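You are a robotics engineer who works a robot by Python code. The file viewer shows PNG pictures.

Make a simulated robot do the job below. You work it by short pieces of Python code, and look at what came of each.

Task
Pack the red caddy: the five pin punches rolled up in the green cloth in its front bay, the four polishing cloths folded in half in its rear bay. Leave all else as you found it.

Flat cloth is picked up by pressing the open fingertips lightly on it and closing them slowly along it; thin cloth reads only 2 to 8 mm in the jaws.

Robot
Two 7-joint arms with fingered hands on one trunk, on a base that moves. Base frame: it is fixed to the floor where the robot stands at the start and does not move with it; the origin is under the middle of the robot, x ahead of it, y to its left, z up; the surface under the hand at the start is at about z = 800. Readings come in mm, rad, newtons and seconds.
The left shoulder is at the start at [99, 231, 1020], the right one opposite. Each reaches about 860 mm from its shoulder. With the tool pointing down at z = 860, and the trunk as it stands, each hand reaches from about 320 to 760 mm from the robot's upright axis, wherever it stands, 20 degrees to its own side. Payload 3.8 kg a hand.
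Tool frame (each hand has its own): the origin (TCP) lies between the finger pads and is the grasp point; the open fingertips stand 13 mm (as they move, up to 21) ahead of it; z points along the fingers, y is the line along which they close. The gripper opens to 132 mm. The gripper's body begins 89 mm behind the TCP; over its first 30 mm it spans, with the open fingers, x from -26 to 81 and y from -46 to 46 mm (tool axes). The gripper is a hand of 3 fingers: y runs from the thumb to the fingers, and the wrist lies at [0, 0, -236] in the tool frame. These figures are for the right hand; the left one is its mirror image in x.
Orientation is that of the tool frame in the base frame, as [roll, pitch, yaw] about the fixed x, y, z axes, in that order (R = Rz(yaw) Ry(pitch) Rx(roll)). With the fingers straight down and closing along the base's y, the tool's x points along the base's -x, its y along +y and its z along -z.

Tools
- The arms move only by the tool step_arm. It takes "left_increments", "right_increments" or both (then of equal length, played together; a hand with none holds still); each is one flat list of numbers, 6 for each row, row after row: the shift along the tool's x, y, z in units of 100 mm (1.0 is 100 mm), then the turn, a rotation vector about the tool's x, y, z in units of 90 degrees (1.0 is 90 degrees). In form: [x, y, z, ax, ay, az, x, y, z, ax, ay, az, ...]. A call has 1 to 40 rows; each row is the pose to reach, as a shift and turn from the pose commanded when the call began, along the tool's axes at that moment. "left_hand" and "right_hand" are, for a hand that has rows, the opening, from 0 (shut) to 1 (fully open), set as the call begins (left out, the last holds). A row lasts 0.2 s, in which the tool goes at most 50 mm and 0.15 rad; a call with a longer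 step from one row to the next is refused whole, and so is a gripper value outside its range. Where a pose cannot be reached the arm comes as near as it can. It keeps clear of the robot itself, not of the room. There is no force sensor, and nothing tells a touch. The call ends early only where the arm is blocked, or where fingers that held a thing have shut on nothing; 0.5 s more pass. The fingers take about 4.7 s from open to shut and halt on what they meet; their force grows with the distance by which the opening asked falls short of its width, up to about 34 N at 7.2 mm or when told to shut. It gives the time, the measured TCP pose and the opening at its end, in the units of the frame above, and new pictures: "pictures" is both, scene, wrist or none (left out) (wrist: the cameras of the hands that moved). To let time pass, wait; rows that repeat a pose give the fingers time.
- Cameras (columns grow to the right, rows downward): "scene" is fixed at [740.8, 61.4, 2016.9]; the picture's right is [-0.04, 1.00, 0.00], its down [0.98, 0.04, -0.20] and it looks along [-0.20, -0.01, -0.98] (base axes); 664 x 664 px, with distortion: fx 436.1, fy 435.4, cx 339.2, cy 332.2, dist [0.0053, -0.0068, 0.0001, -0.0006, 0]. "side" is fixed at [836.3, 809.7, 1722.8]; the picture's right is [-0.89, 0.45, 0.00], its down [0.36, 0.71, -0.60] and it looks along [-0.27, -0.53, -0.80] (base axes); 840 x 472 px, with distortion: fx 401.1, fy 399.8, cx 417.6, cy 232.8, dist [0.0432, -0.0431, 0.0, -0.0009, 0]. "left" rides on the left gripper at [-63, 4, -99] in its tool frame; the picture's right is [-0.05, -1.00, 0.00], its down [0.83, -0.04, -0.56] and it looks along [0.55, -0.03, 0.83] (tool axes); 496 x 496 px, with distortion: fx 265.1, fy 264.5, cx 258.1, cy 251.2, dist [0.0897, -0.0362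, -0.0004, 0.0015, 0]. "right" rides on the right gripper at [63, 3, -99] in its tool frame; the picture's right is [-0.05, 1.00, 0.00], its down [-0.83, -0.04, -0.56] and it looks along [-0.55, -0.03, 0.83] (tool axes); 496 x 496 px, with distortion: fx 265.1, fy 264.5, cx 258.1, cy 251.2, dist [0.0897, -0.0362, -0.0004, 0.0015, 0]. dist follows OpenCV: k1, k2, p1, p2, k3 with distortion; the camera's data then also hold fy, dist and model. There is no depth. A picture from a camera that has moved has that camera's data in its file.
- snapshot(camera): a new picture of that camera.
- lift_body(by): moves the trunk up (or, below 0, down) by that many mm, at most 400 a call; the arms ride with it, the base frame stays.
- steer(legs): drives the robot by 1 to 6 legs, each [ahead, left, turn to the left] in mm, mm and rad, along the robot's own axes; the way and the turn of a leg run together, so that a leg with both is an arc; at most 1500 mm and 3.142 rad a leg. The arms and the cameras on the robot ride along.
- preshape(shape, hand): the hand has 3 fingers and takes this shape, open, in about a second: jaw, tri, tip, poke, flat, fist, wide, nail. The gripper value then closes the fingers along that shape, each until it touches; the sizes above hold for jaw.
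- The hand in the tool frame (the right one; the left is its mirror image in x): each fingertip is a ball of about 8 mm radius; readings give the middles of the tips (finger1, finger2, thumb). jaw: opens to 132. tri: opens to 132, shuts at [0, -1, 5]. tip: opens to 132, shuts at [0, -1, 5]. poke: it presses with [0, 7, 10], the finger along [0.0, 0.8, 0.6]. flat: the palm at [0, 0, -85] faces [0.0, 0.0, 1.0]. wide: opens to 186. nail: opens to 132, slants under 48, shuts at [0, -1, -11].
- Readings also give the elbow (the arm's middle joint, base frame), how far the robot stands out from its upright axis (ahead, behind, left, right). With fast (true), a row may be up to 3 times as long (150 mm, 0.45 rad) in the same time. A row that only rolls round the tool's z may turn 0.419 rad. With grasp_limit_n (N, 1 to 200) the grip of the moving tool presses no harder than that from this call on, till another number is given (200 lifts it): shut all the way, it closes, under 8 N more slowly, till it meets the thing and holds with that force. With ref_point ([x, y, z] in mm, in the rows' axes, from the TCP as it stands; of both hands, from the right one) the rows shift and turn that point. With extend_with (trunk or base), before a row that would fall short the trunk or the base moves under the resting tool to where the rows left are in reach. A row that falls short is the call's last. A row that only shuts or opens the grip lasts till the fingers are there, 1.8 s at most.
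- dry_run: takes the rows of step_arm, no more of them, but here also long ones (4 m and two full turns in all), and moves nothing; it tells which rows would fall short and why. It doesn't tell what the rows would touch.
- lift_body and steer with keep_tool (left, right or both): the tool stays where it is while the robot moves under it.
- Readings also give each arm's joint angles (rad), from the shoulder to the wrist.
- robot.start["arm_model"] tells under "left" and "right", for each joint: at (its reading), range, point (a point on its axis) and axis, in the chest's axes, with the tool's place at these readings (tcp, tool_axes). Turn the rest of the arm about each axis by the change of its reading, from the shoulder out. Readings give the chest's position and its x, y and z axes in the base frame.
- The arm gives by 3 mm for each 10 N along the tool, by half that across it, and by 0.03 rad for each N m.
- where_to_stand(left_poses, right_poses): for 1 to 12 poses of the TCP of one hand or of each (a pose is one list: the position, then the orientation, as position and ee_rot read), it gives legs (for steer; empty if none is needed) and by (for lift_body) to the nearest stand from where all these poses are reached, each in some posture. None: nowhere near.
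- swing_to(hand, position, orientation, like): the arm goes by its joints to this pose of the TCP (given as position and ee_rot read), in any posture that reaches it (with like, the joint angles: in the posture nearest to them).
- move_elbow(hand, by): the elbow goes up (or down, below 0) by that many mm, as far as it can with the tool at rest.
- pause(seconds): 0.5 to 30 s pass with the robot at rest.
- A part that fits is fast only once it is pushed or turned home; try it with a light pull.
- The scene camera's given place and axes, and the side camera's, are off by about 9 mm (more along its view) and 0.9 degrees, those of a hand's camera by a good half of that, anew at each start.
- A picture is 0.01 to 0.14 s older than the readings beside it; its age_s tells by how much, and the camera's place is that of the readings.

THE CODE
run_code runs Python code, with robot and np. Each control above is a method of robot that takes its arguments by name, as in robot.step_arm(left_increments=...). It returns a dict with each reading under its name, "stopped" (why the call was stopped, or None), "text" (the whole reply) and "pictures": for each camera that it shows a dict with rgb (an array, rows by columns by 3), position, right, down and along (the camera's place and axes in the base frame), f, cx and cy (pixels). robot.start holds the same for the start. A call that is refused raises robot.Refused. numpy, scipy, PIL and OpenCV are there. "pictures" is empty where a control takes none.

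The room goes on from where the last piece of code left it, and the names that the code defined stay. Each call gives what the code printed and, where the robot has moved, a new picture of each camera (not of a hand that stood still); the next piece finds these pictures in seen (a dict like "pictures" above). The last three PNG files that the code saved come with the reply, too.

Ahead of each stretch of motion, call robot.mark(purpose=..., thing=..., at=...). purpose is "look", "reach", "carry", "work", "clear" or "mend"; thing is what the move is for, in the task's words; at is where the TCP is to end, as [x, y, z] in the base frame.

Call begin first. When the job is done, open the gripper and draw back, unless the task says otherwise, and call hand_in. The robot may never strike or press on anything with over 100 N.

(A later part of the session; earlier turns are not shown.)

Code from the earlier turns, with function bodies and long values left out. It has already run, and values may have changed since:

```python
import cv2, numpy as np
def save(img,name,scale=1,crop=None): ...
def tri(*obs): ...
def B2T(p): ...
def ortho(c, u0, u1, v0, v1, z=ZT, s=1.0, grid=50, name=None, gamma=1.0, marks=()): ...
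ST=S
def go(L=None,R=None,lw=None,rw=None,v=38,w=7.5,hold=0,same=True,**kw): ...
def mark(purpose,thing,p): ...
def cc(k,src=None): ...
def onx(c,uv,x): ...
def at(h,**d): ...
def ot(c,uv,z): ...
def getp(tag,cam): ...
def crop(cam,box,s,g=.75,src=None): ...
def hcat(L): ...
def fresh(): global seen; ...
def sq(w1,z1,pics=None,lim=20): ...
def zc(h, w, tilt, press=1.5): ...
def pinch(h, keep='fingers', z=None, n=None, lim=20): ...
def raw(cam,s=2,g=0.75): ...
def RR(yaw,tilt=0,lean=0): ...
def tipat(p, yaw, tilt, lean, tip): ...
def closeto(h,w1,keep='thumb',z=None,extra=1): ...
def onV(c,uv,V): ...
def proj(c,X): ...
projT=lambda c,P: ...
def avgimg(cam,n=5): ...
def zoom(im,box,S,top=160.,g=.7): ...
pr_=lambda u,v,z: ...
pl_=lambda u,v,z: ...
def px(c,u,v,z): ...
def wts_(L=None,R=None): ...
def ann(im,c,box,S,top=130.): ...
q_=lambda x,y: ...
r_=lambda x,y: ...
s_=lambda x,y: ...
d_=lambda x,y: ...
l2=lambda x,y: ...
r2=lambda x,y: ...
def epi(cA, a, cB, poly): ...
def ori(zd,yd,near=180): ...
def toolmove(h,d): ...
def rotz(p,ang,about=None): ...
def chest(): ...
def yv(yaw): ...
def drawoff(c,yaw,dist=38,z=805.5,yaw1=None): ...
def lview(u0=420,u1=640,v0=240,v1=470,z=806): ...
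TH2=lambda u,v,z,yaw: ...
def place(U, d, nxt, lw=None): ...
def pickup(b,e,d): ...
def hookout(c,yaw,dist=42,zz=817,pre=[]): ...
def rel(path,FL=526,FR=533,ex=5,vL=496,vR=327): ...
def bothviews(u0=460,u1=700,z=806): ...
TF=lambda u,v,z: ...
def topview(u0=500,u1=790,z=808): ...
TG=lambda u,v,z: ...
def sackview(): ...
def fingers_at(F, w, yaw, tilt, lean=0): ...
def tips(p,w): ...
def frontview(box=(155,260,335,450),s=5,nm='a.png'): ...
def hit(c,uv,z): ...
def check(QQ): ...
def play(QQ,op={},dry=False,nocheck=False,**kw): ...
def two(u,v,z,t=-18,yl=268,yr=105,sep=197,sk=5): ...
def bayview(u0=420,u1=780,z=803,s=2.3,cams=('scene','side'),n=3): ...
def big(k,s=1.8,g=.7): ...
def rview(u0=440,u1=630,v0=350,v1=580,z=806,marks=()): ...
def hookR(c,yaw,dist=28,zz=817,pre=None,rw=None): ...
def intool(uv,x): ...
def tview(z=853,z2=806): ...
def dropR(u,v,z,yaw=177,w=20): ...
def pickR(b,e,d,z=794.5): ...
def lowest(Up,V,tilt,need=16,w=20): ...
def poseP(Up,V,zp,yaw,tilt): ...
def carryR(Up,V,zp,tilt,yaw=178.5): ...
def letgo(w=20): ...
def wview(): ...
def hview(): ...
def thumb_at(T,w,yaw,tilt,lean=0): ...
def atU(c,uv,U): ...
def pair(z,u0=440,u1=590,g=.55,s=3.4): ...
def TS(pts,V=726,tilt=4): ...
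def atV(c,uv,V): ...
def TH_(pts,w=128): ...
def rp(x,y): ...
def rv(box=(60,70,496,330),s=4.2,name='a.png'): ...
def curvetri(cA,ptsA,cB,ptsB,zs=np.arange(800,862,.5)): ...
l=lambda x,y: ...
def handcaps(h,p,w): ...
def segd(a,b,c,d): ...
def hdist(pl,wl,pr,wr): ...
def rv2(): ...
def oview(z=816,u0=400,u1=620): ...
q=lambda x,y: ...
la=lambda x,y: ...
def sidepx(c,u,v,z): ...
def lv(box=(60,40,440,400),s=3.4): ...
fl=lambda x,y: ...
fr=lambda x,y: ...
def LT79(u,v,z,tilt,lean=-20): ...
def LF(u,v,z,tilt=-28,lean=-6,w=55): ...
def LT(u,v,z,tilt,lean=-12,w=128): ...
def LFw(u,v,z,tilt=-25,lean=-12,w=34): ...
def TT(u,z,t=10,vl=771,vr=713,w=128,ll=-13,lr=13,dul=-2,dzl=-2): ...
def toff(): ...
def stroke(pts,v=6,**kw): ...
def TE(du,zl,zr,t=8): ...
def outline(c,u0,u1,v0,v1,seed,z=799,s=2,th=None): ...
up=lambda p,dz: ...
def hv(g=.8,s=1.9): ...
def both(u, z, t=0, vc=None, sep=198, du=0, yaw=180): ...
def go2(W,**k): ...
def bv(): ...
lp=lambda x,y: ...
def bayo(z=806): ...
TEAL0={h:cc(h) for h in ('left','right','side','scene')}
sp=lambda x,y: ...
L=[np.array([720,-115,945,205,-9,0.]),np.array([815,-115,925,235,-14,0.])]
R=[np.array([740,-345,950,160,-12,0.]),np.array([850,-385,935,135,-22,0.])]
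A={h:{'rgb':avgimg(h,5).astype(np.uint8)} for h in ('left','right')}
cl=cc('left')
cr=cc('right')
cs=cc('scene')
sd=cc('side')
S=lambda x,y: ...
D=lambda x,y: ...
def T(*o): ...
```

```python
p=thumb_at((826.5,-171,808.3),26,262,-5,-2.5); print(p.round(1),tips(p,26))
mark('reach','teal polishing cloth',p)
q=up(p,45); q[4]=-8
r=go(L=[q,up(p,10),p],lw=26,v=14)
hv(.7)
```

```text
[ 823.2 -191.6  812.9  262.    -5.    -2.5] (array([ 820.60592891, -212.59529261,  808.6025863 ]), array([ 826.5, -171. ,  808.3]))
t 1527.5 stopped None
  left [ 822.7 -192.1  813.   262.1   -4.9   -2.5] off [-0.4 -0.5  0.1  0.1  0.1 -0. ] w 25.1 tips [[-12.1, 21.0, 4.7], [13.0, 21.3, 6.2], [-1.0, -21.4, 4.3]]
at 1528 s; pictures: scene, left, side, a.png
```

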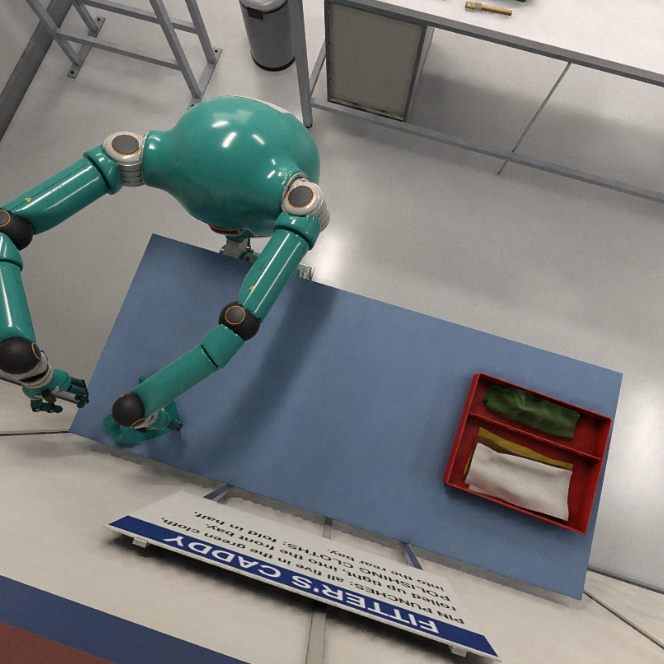

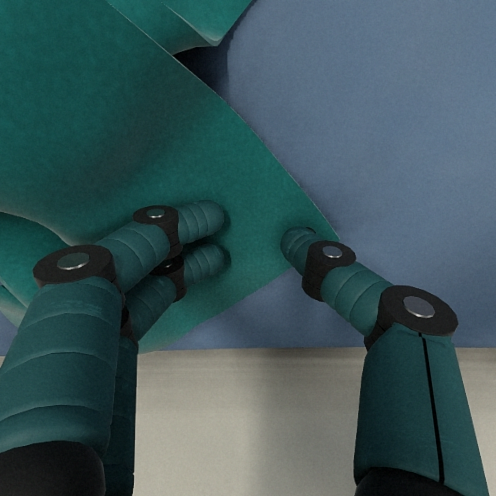

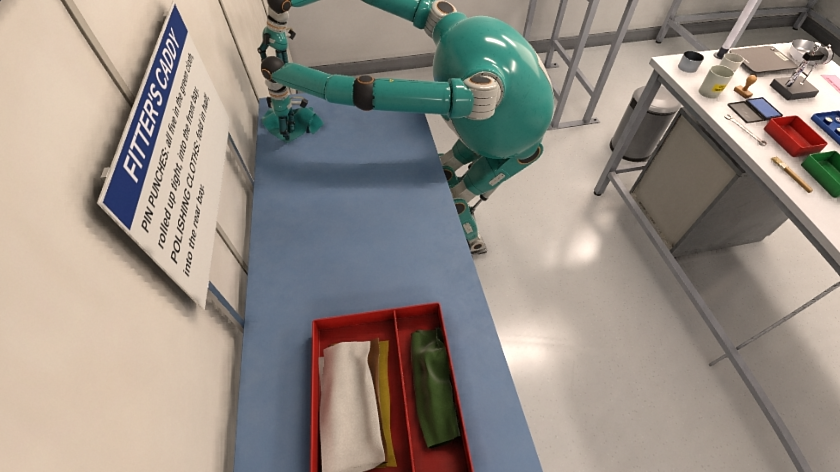

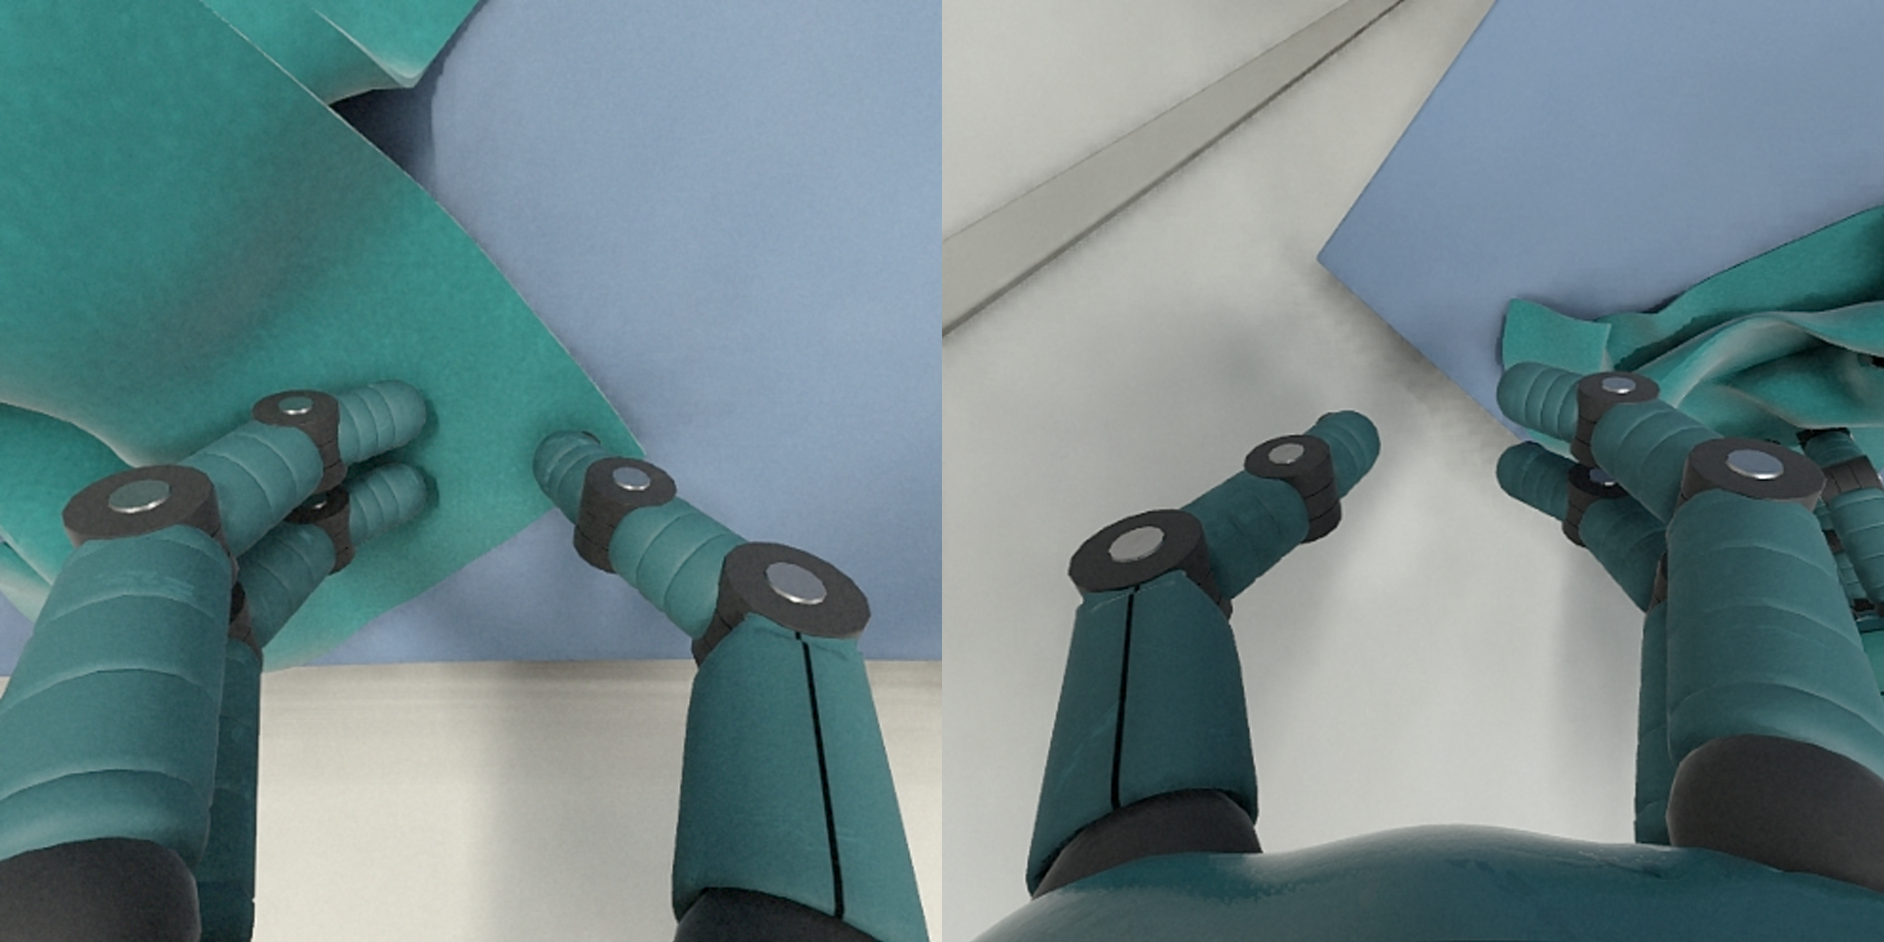

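```python
mark('work','teal polishing cloth',up(p,40))
Q=pinch('left','thumb',z=810.4,n=5)
r=go(L=[at('left',z=810.4)],v=3,quiet=True) if False else None
r=play({'left':Q},{'left':0},grasp_limit_n=18)
r=go(L=[at('left',z=848,dv=12,du=-6,tilt=-9,lean=0)],v=12)
hv(.7)
```

```text
t 1529.4 stopped None
  left [ 825.  -179.8  813.2  262.1   -5.    -2.6] off [ 0.1 -0.7  2.8  0.1 -0.  -0.1] w 0.0 tips [[-12.2, 6.1, 6.3], [11.8, 4.9, 7.5], [0.1, -6.6, 4.9]]
t 1531.3 stopped None
  left [ 818.9 -167.4  848.5  261.9   -8.9    0. ] off [ 0.  -0.2  0.5 -0.1  0.1  0. ] w 0.0 tips [[-11.9, 2.6, 4.5], [11.1, 1.7, 4.1], [-0.3, -0.6, 2.4]]
at 1532 s; pictures: scene, left, side, a.png
```

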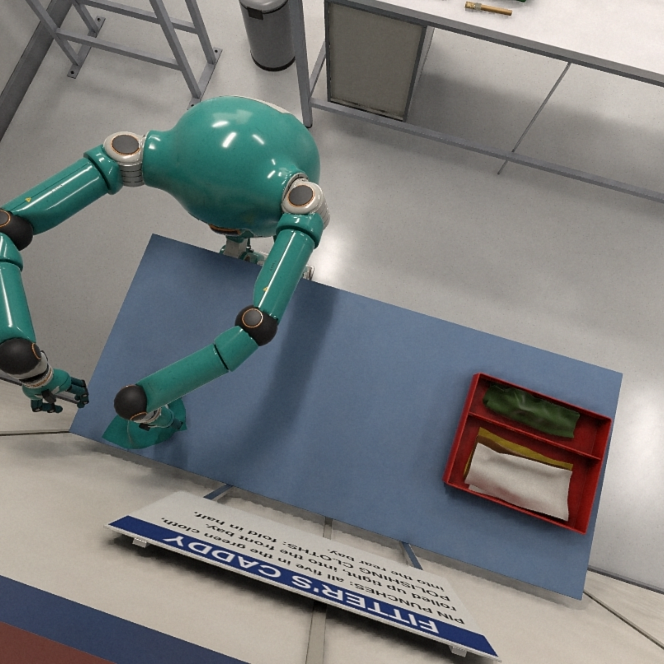

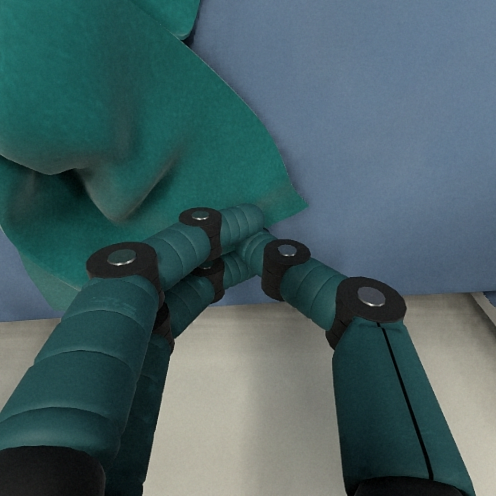

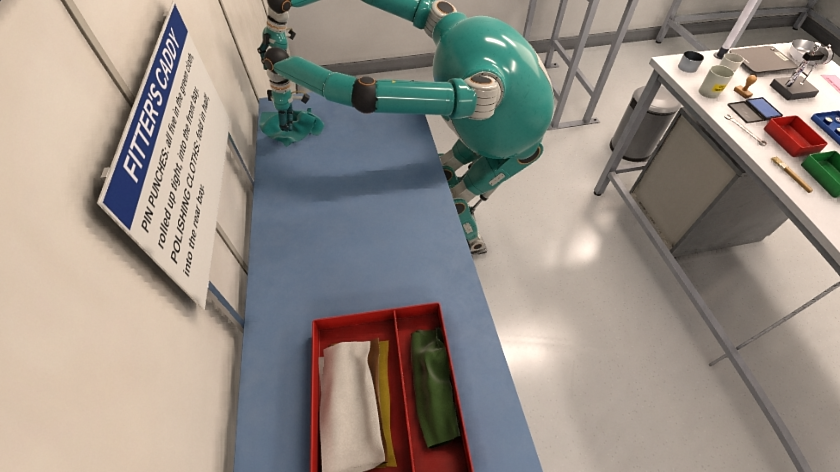

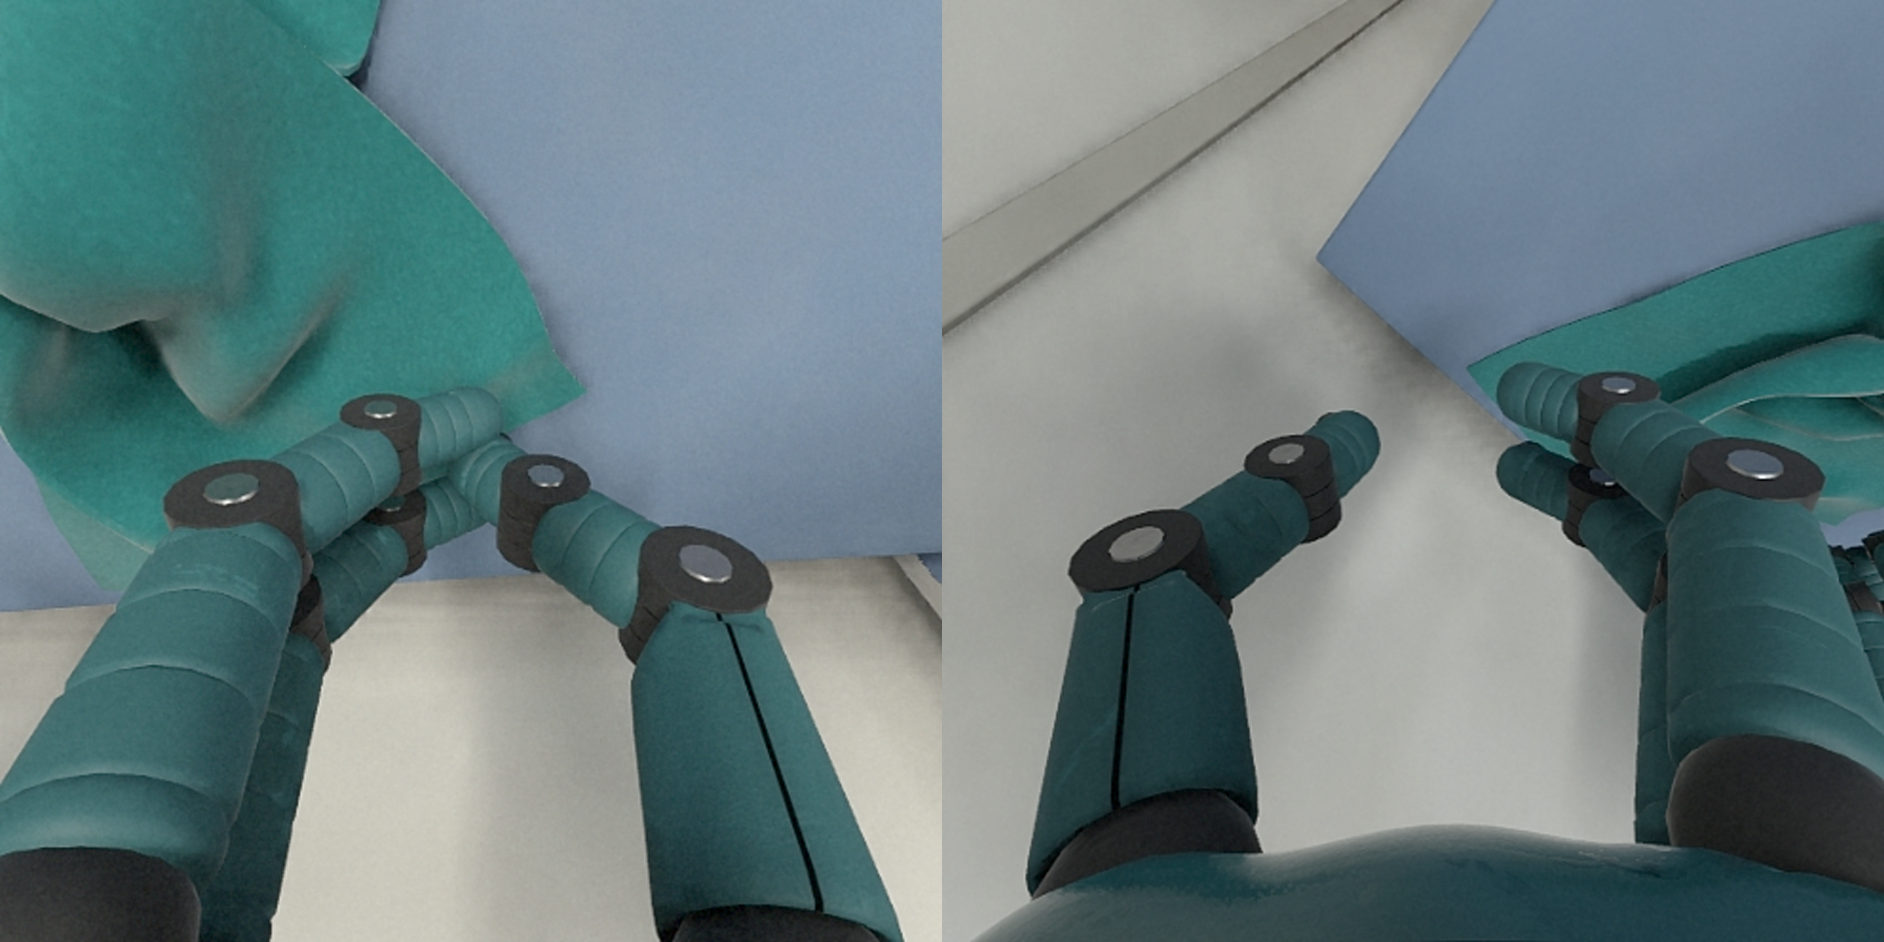

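```python
cl=cc('left'); cr=cc('right')
print('A',ot(cl,lp(585,391),800),'B',ot(cr,rp(1466,368),800))
c=dict(cc('scene')); c['rgb']=avgimg('scene',6).astype(np.uint8)
save(hcat([ortho(cl,700,950,-320,-100,z=801,s=3.6,grid=20,gamma=.7),ortho(c,700,950,-400,-100,z=803,s=3.6,grid=20,gamma=.7)]),'b.png')
```

```text
A [ 832.1 -135.4  800. ] B [ 923.9 -344.9  800. ]
at 1532 s; pictures: b.png
```

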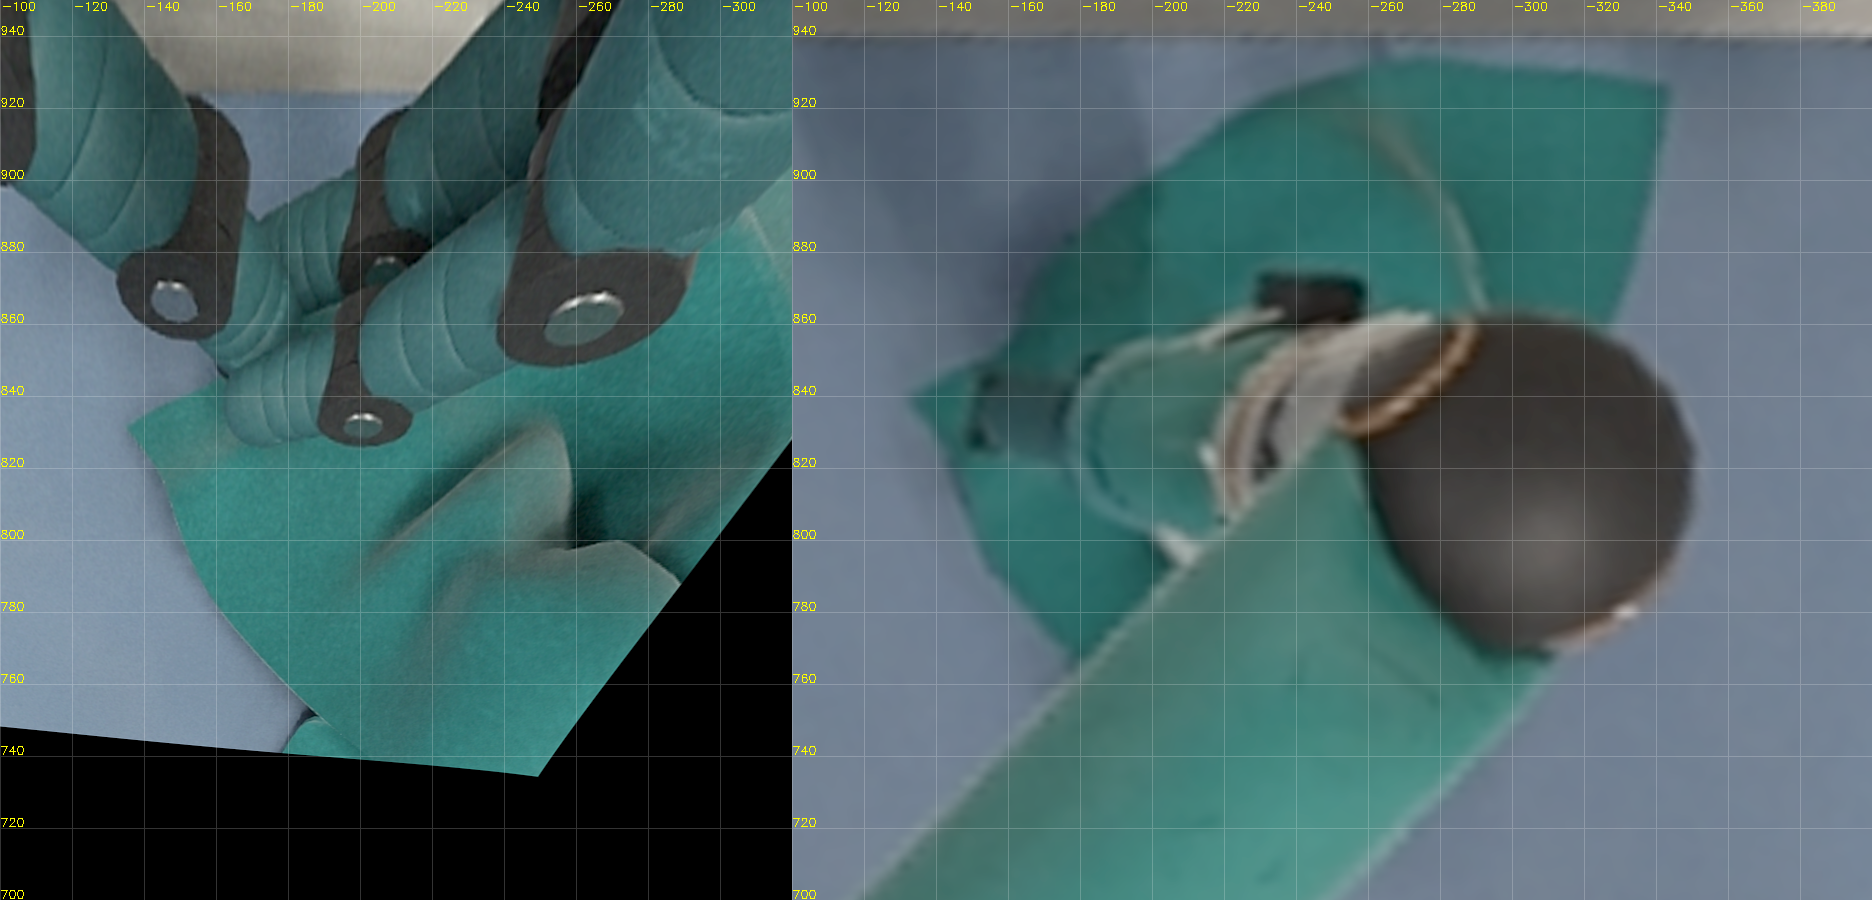

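```python
p=thumb_at((826.5,-152,807.6),31,251,-3,-4.8); print(p.round(1),tips(p,31))
mark('mend','teal polishing cloth',p)
r=go(L=[up(p,18),up(p,6),p],lw=31,v=7,hold=1)
hv(.7)
```

```text
[ 818.6 -173.8  813.   251.    -3.    -4.8] (array([ 811.07680359, -196.36719576,  809.51753822]), array([ 826.5, -152. ,  807.6]))
t 1533.6 stopped None
  left [ 818.6 -174.   813.3  251.1   -3.    -4.9] off [ 0.  -0.2  0.3  0.1 -0.  -0.1] w 31.0 tips [[-11.6, 23.2, 5.3], [11.7, 24.0, 5.3], [-0.9, -25.1, 3.9]]
at 1534 s; pictures: scene, left, side, a.png
```

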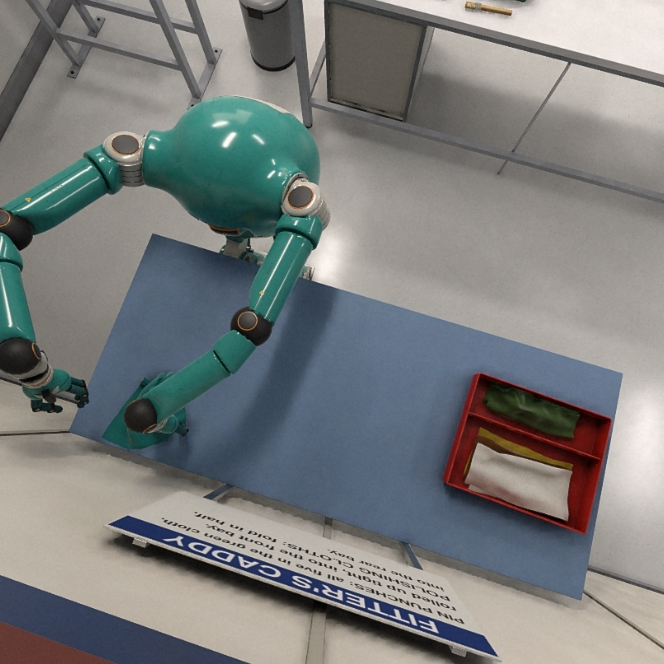

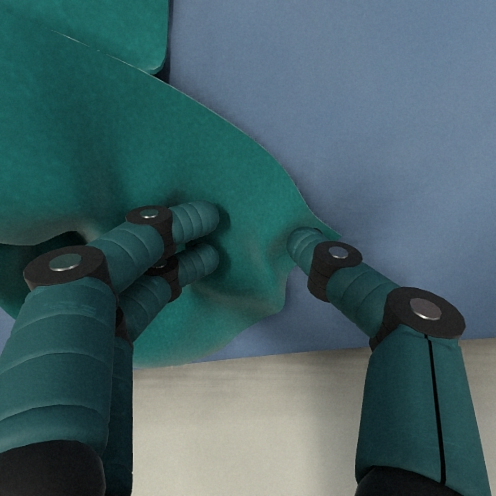

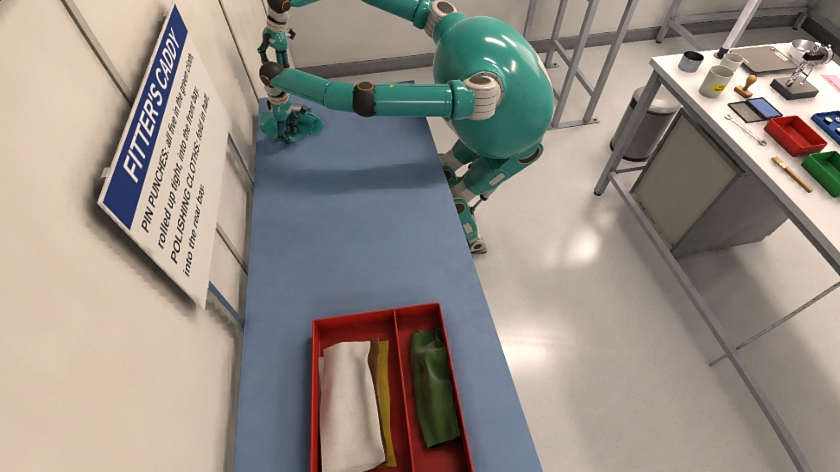

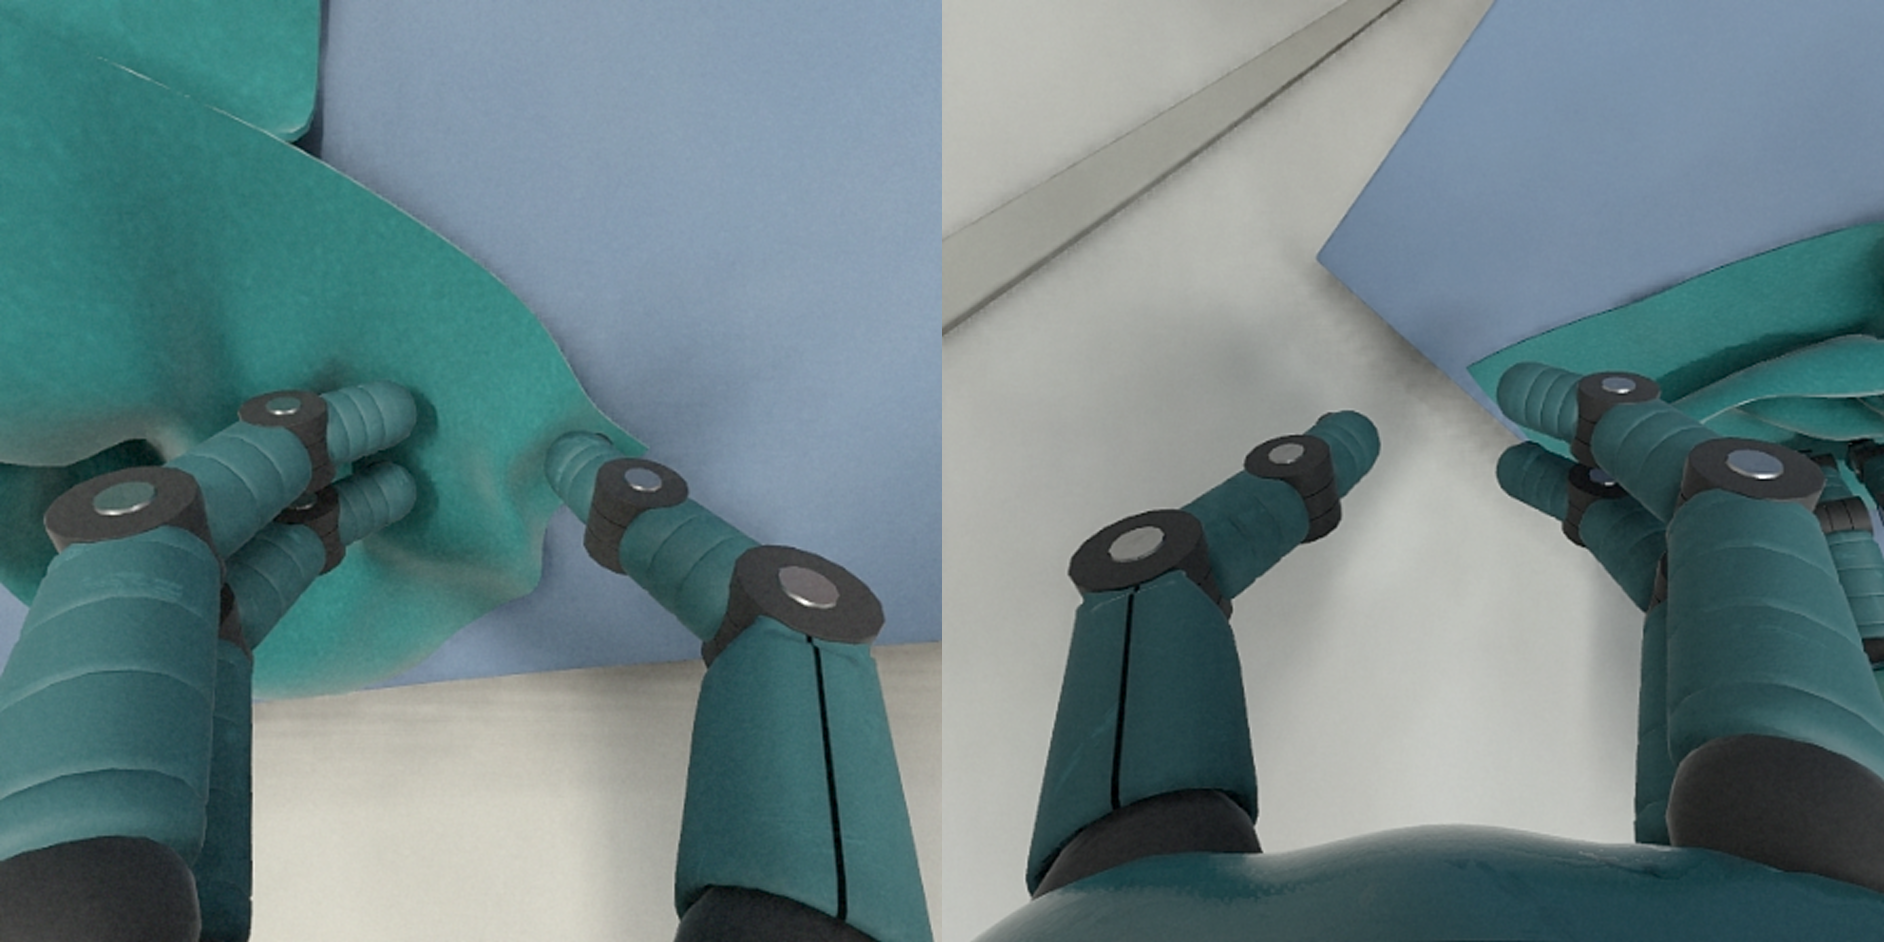

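```python
Q=pinch('left','thumb',z=810.6,n=6); Q[:,5]=np.linspace(-4.8,-6,len(Q))
r=play({'left':Q},{'left':0},grasp_limit_n=18)
r=go(L=[at('left',z=845,dv=6,du=-12,tilt=-8,lean=-2)],v=12)
hv(.7)
```

```text
t 1535.4 stopped None
  left [ 823.  -159.9  813.8  251.3   -3.1   -6.1] off [-0.7 -0.8  3.2  0.3 -0.1 -0.1] w 0.0 tips [[-12.3, 6.9, 5.9], [11.8, 6.4, 7.3], [-0.1, -8.7, 5.2]]
t 1537.0 stopped None
  left [ 811.7 -153.8  845.8  250.8   -7.9   -1.9] off [ 0.1 -0.6  0.8 -0.2  0.1  0.1] w 0.0 tips [[-12.3, 6.9, 5.9], [11.8, 6.4, 7.3], [0.4, -9.8, 5.3]]
at 1537 s; pictures: scene, left, side, a.png
```

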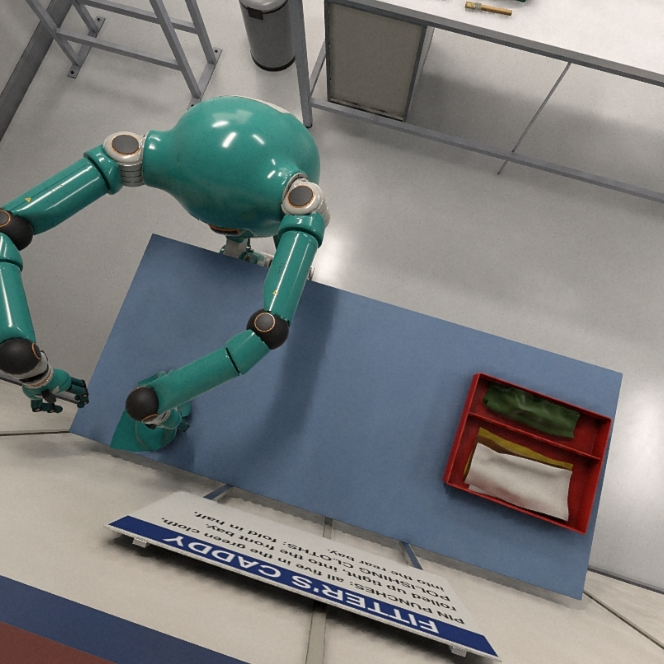

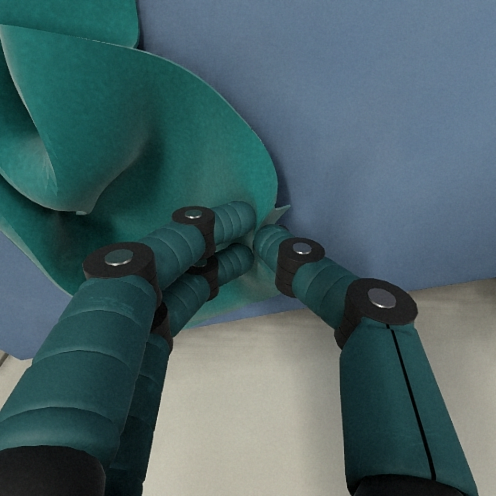

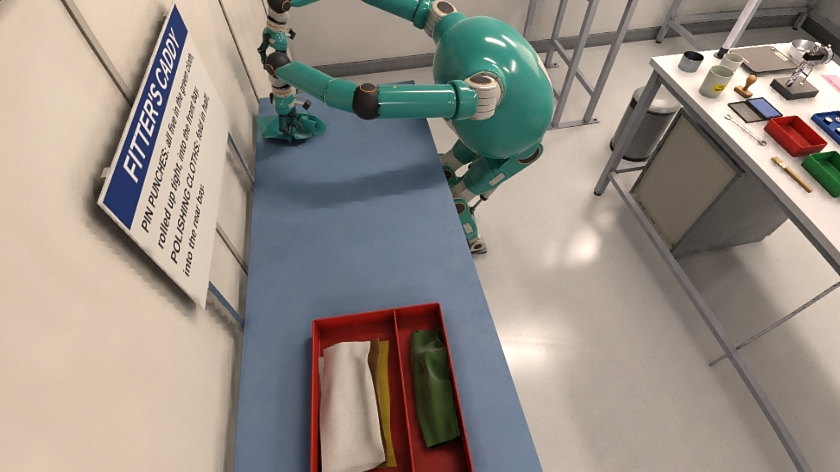

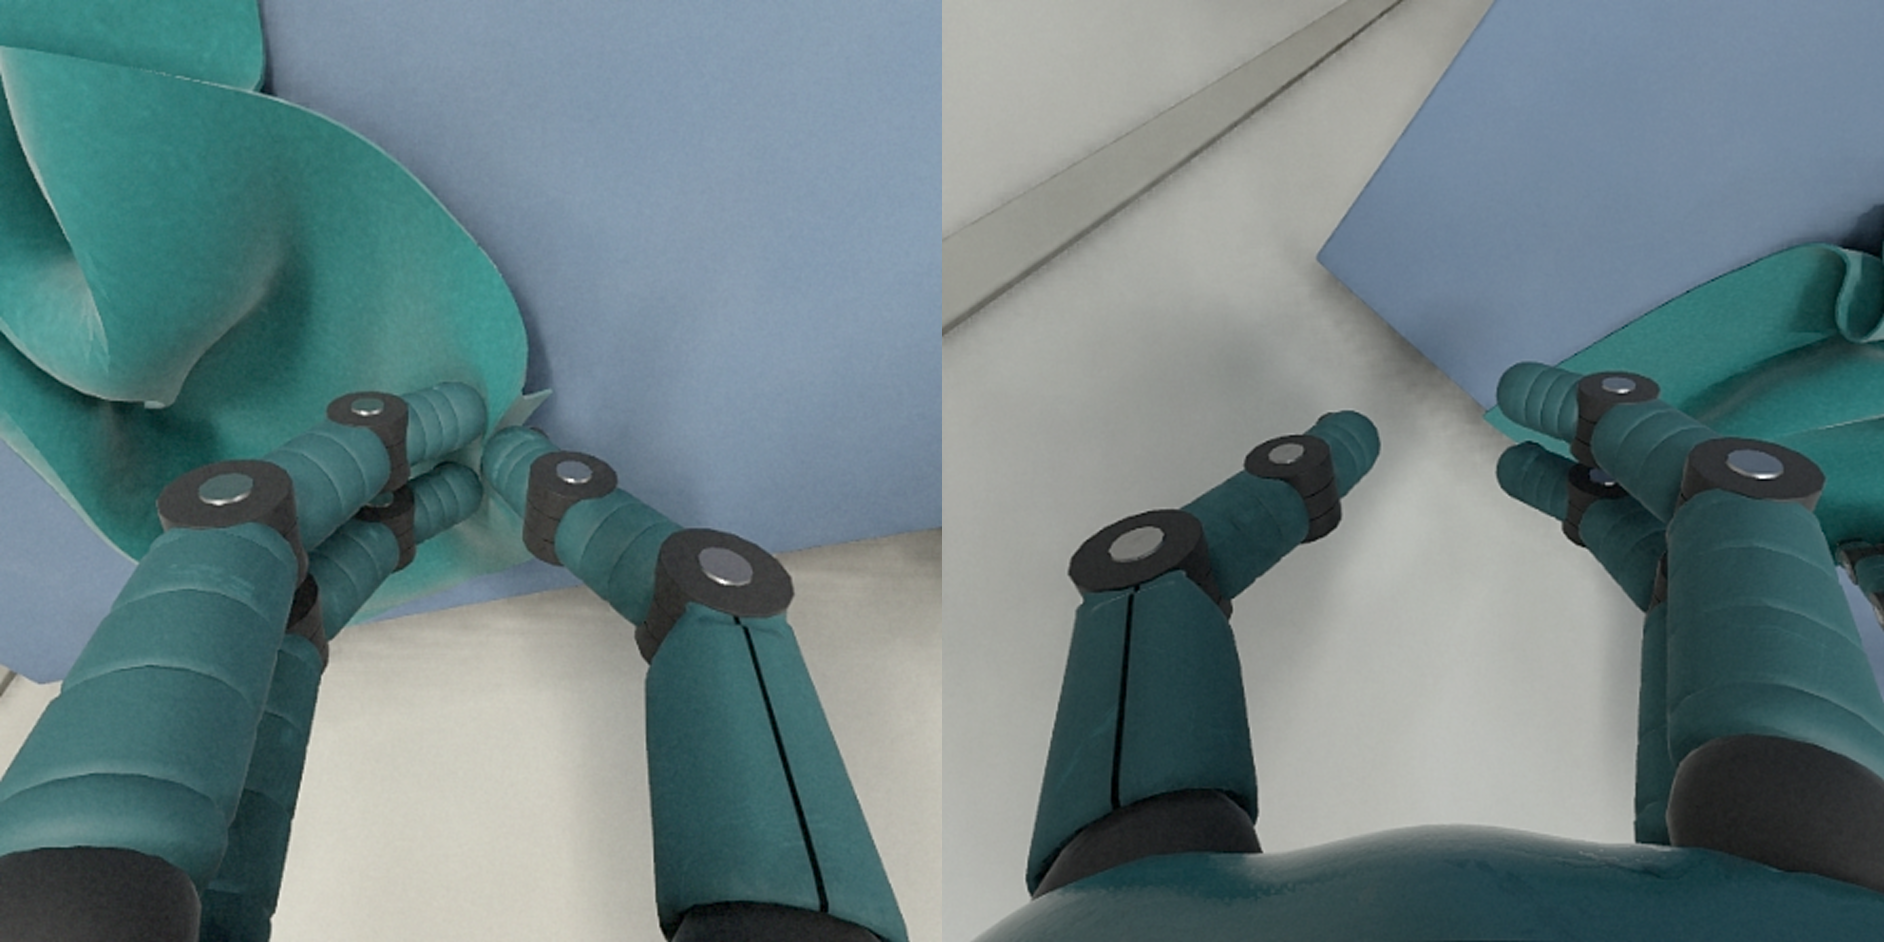

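```python
mark('work','teal polishing cloth',(630,-55,842))
L=[np.array([730,-112,842,245,-8,0.]),np.array([630,-55,842,235,-8,0.])]
R=[np.array([815,-345,935,138,-18,0.]),np.array([770,-300,925,140,-10,0.])]
r=go(L=L,R=R,v=18)
hv(.6)
def tv(u0=480,u1=950,v0=-400,v1=60,z=802):
    c=dict(cc('scene')); c['rgb']=avgimg('scene',6).astype(np.uint8); A=ortho(c,u0,u1,v0,v1,z=z,s=930/(v1-v0),grid=50,gamma=.7)
    c=dict(cc('side')); c['rgb']=avgimg('side',6).astype(np.uint8); B=ortho(c,u0,u1,v0,v1,z=z,s=930/(v1-v0),grid=50,gamma=.7)
    save(hcat([A,B]),'b.png')
tv()
```

```text
t 1540.5 stopped None
  left [630.3 -54.9 841.8 235.1  -8.1  -0.2] off [ 0.3  0.1 -0.2  0.1 -0.1 -0.2] w 0.0 tips [[-12.3, 6.9, 5.9], [11.8, 6.4, 7.3], [-0.2, -9.5, 4.9]]
  right [ 769.8 -300.   925.   139.9  -10.2   -0. ] off [-0.2  0.   0.  -0.1 -0.2 -0. ] w 28.5 tips [[12.0, 23.5, 4.9], [-12.8, 23.0, 6.7], [-1.0, -23.6, 3.9]]
at 1540 s; pictures: scene, right, left, side, a.png, b.png
```

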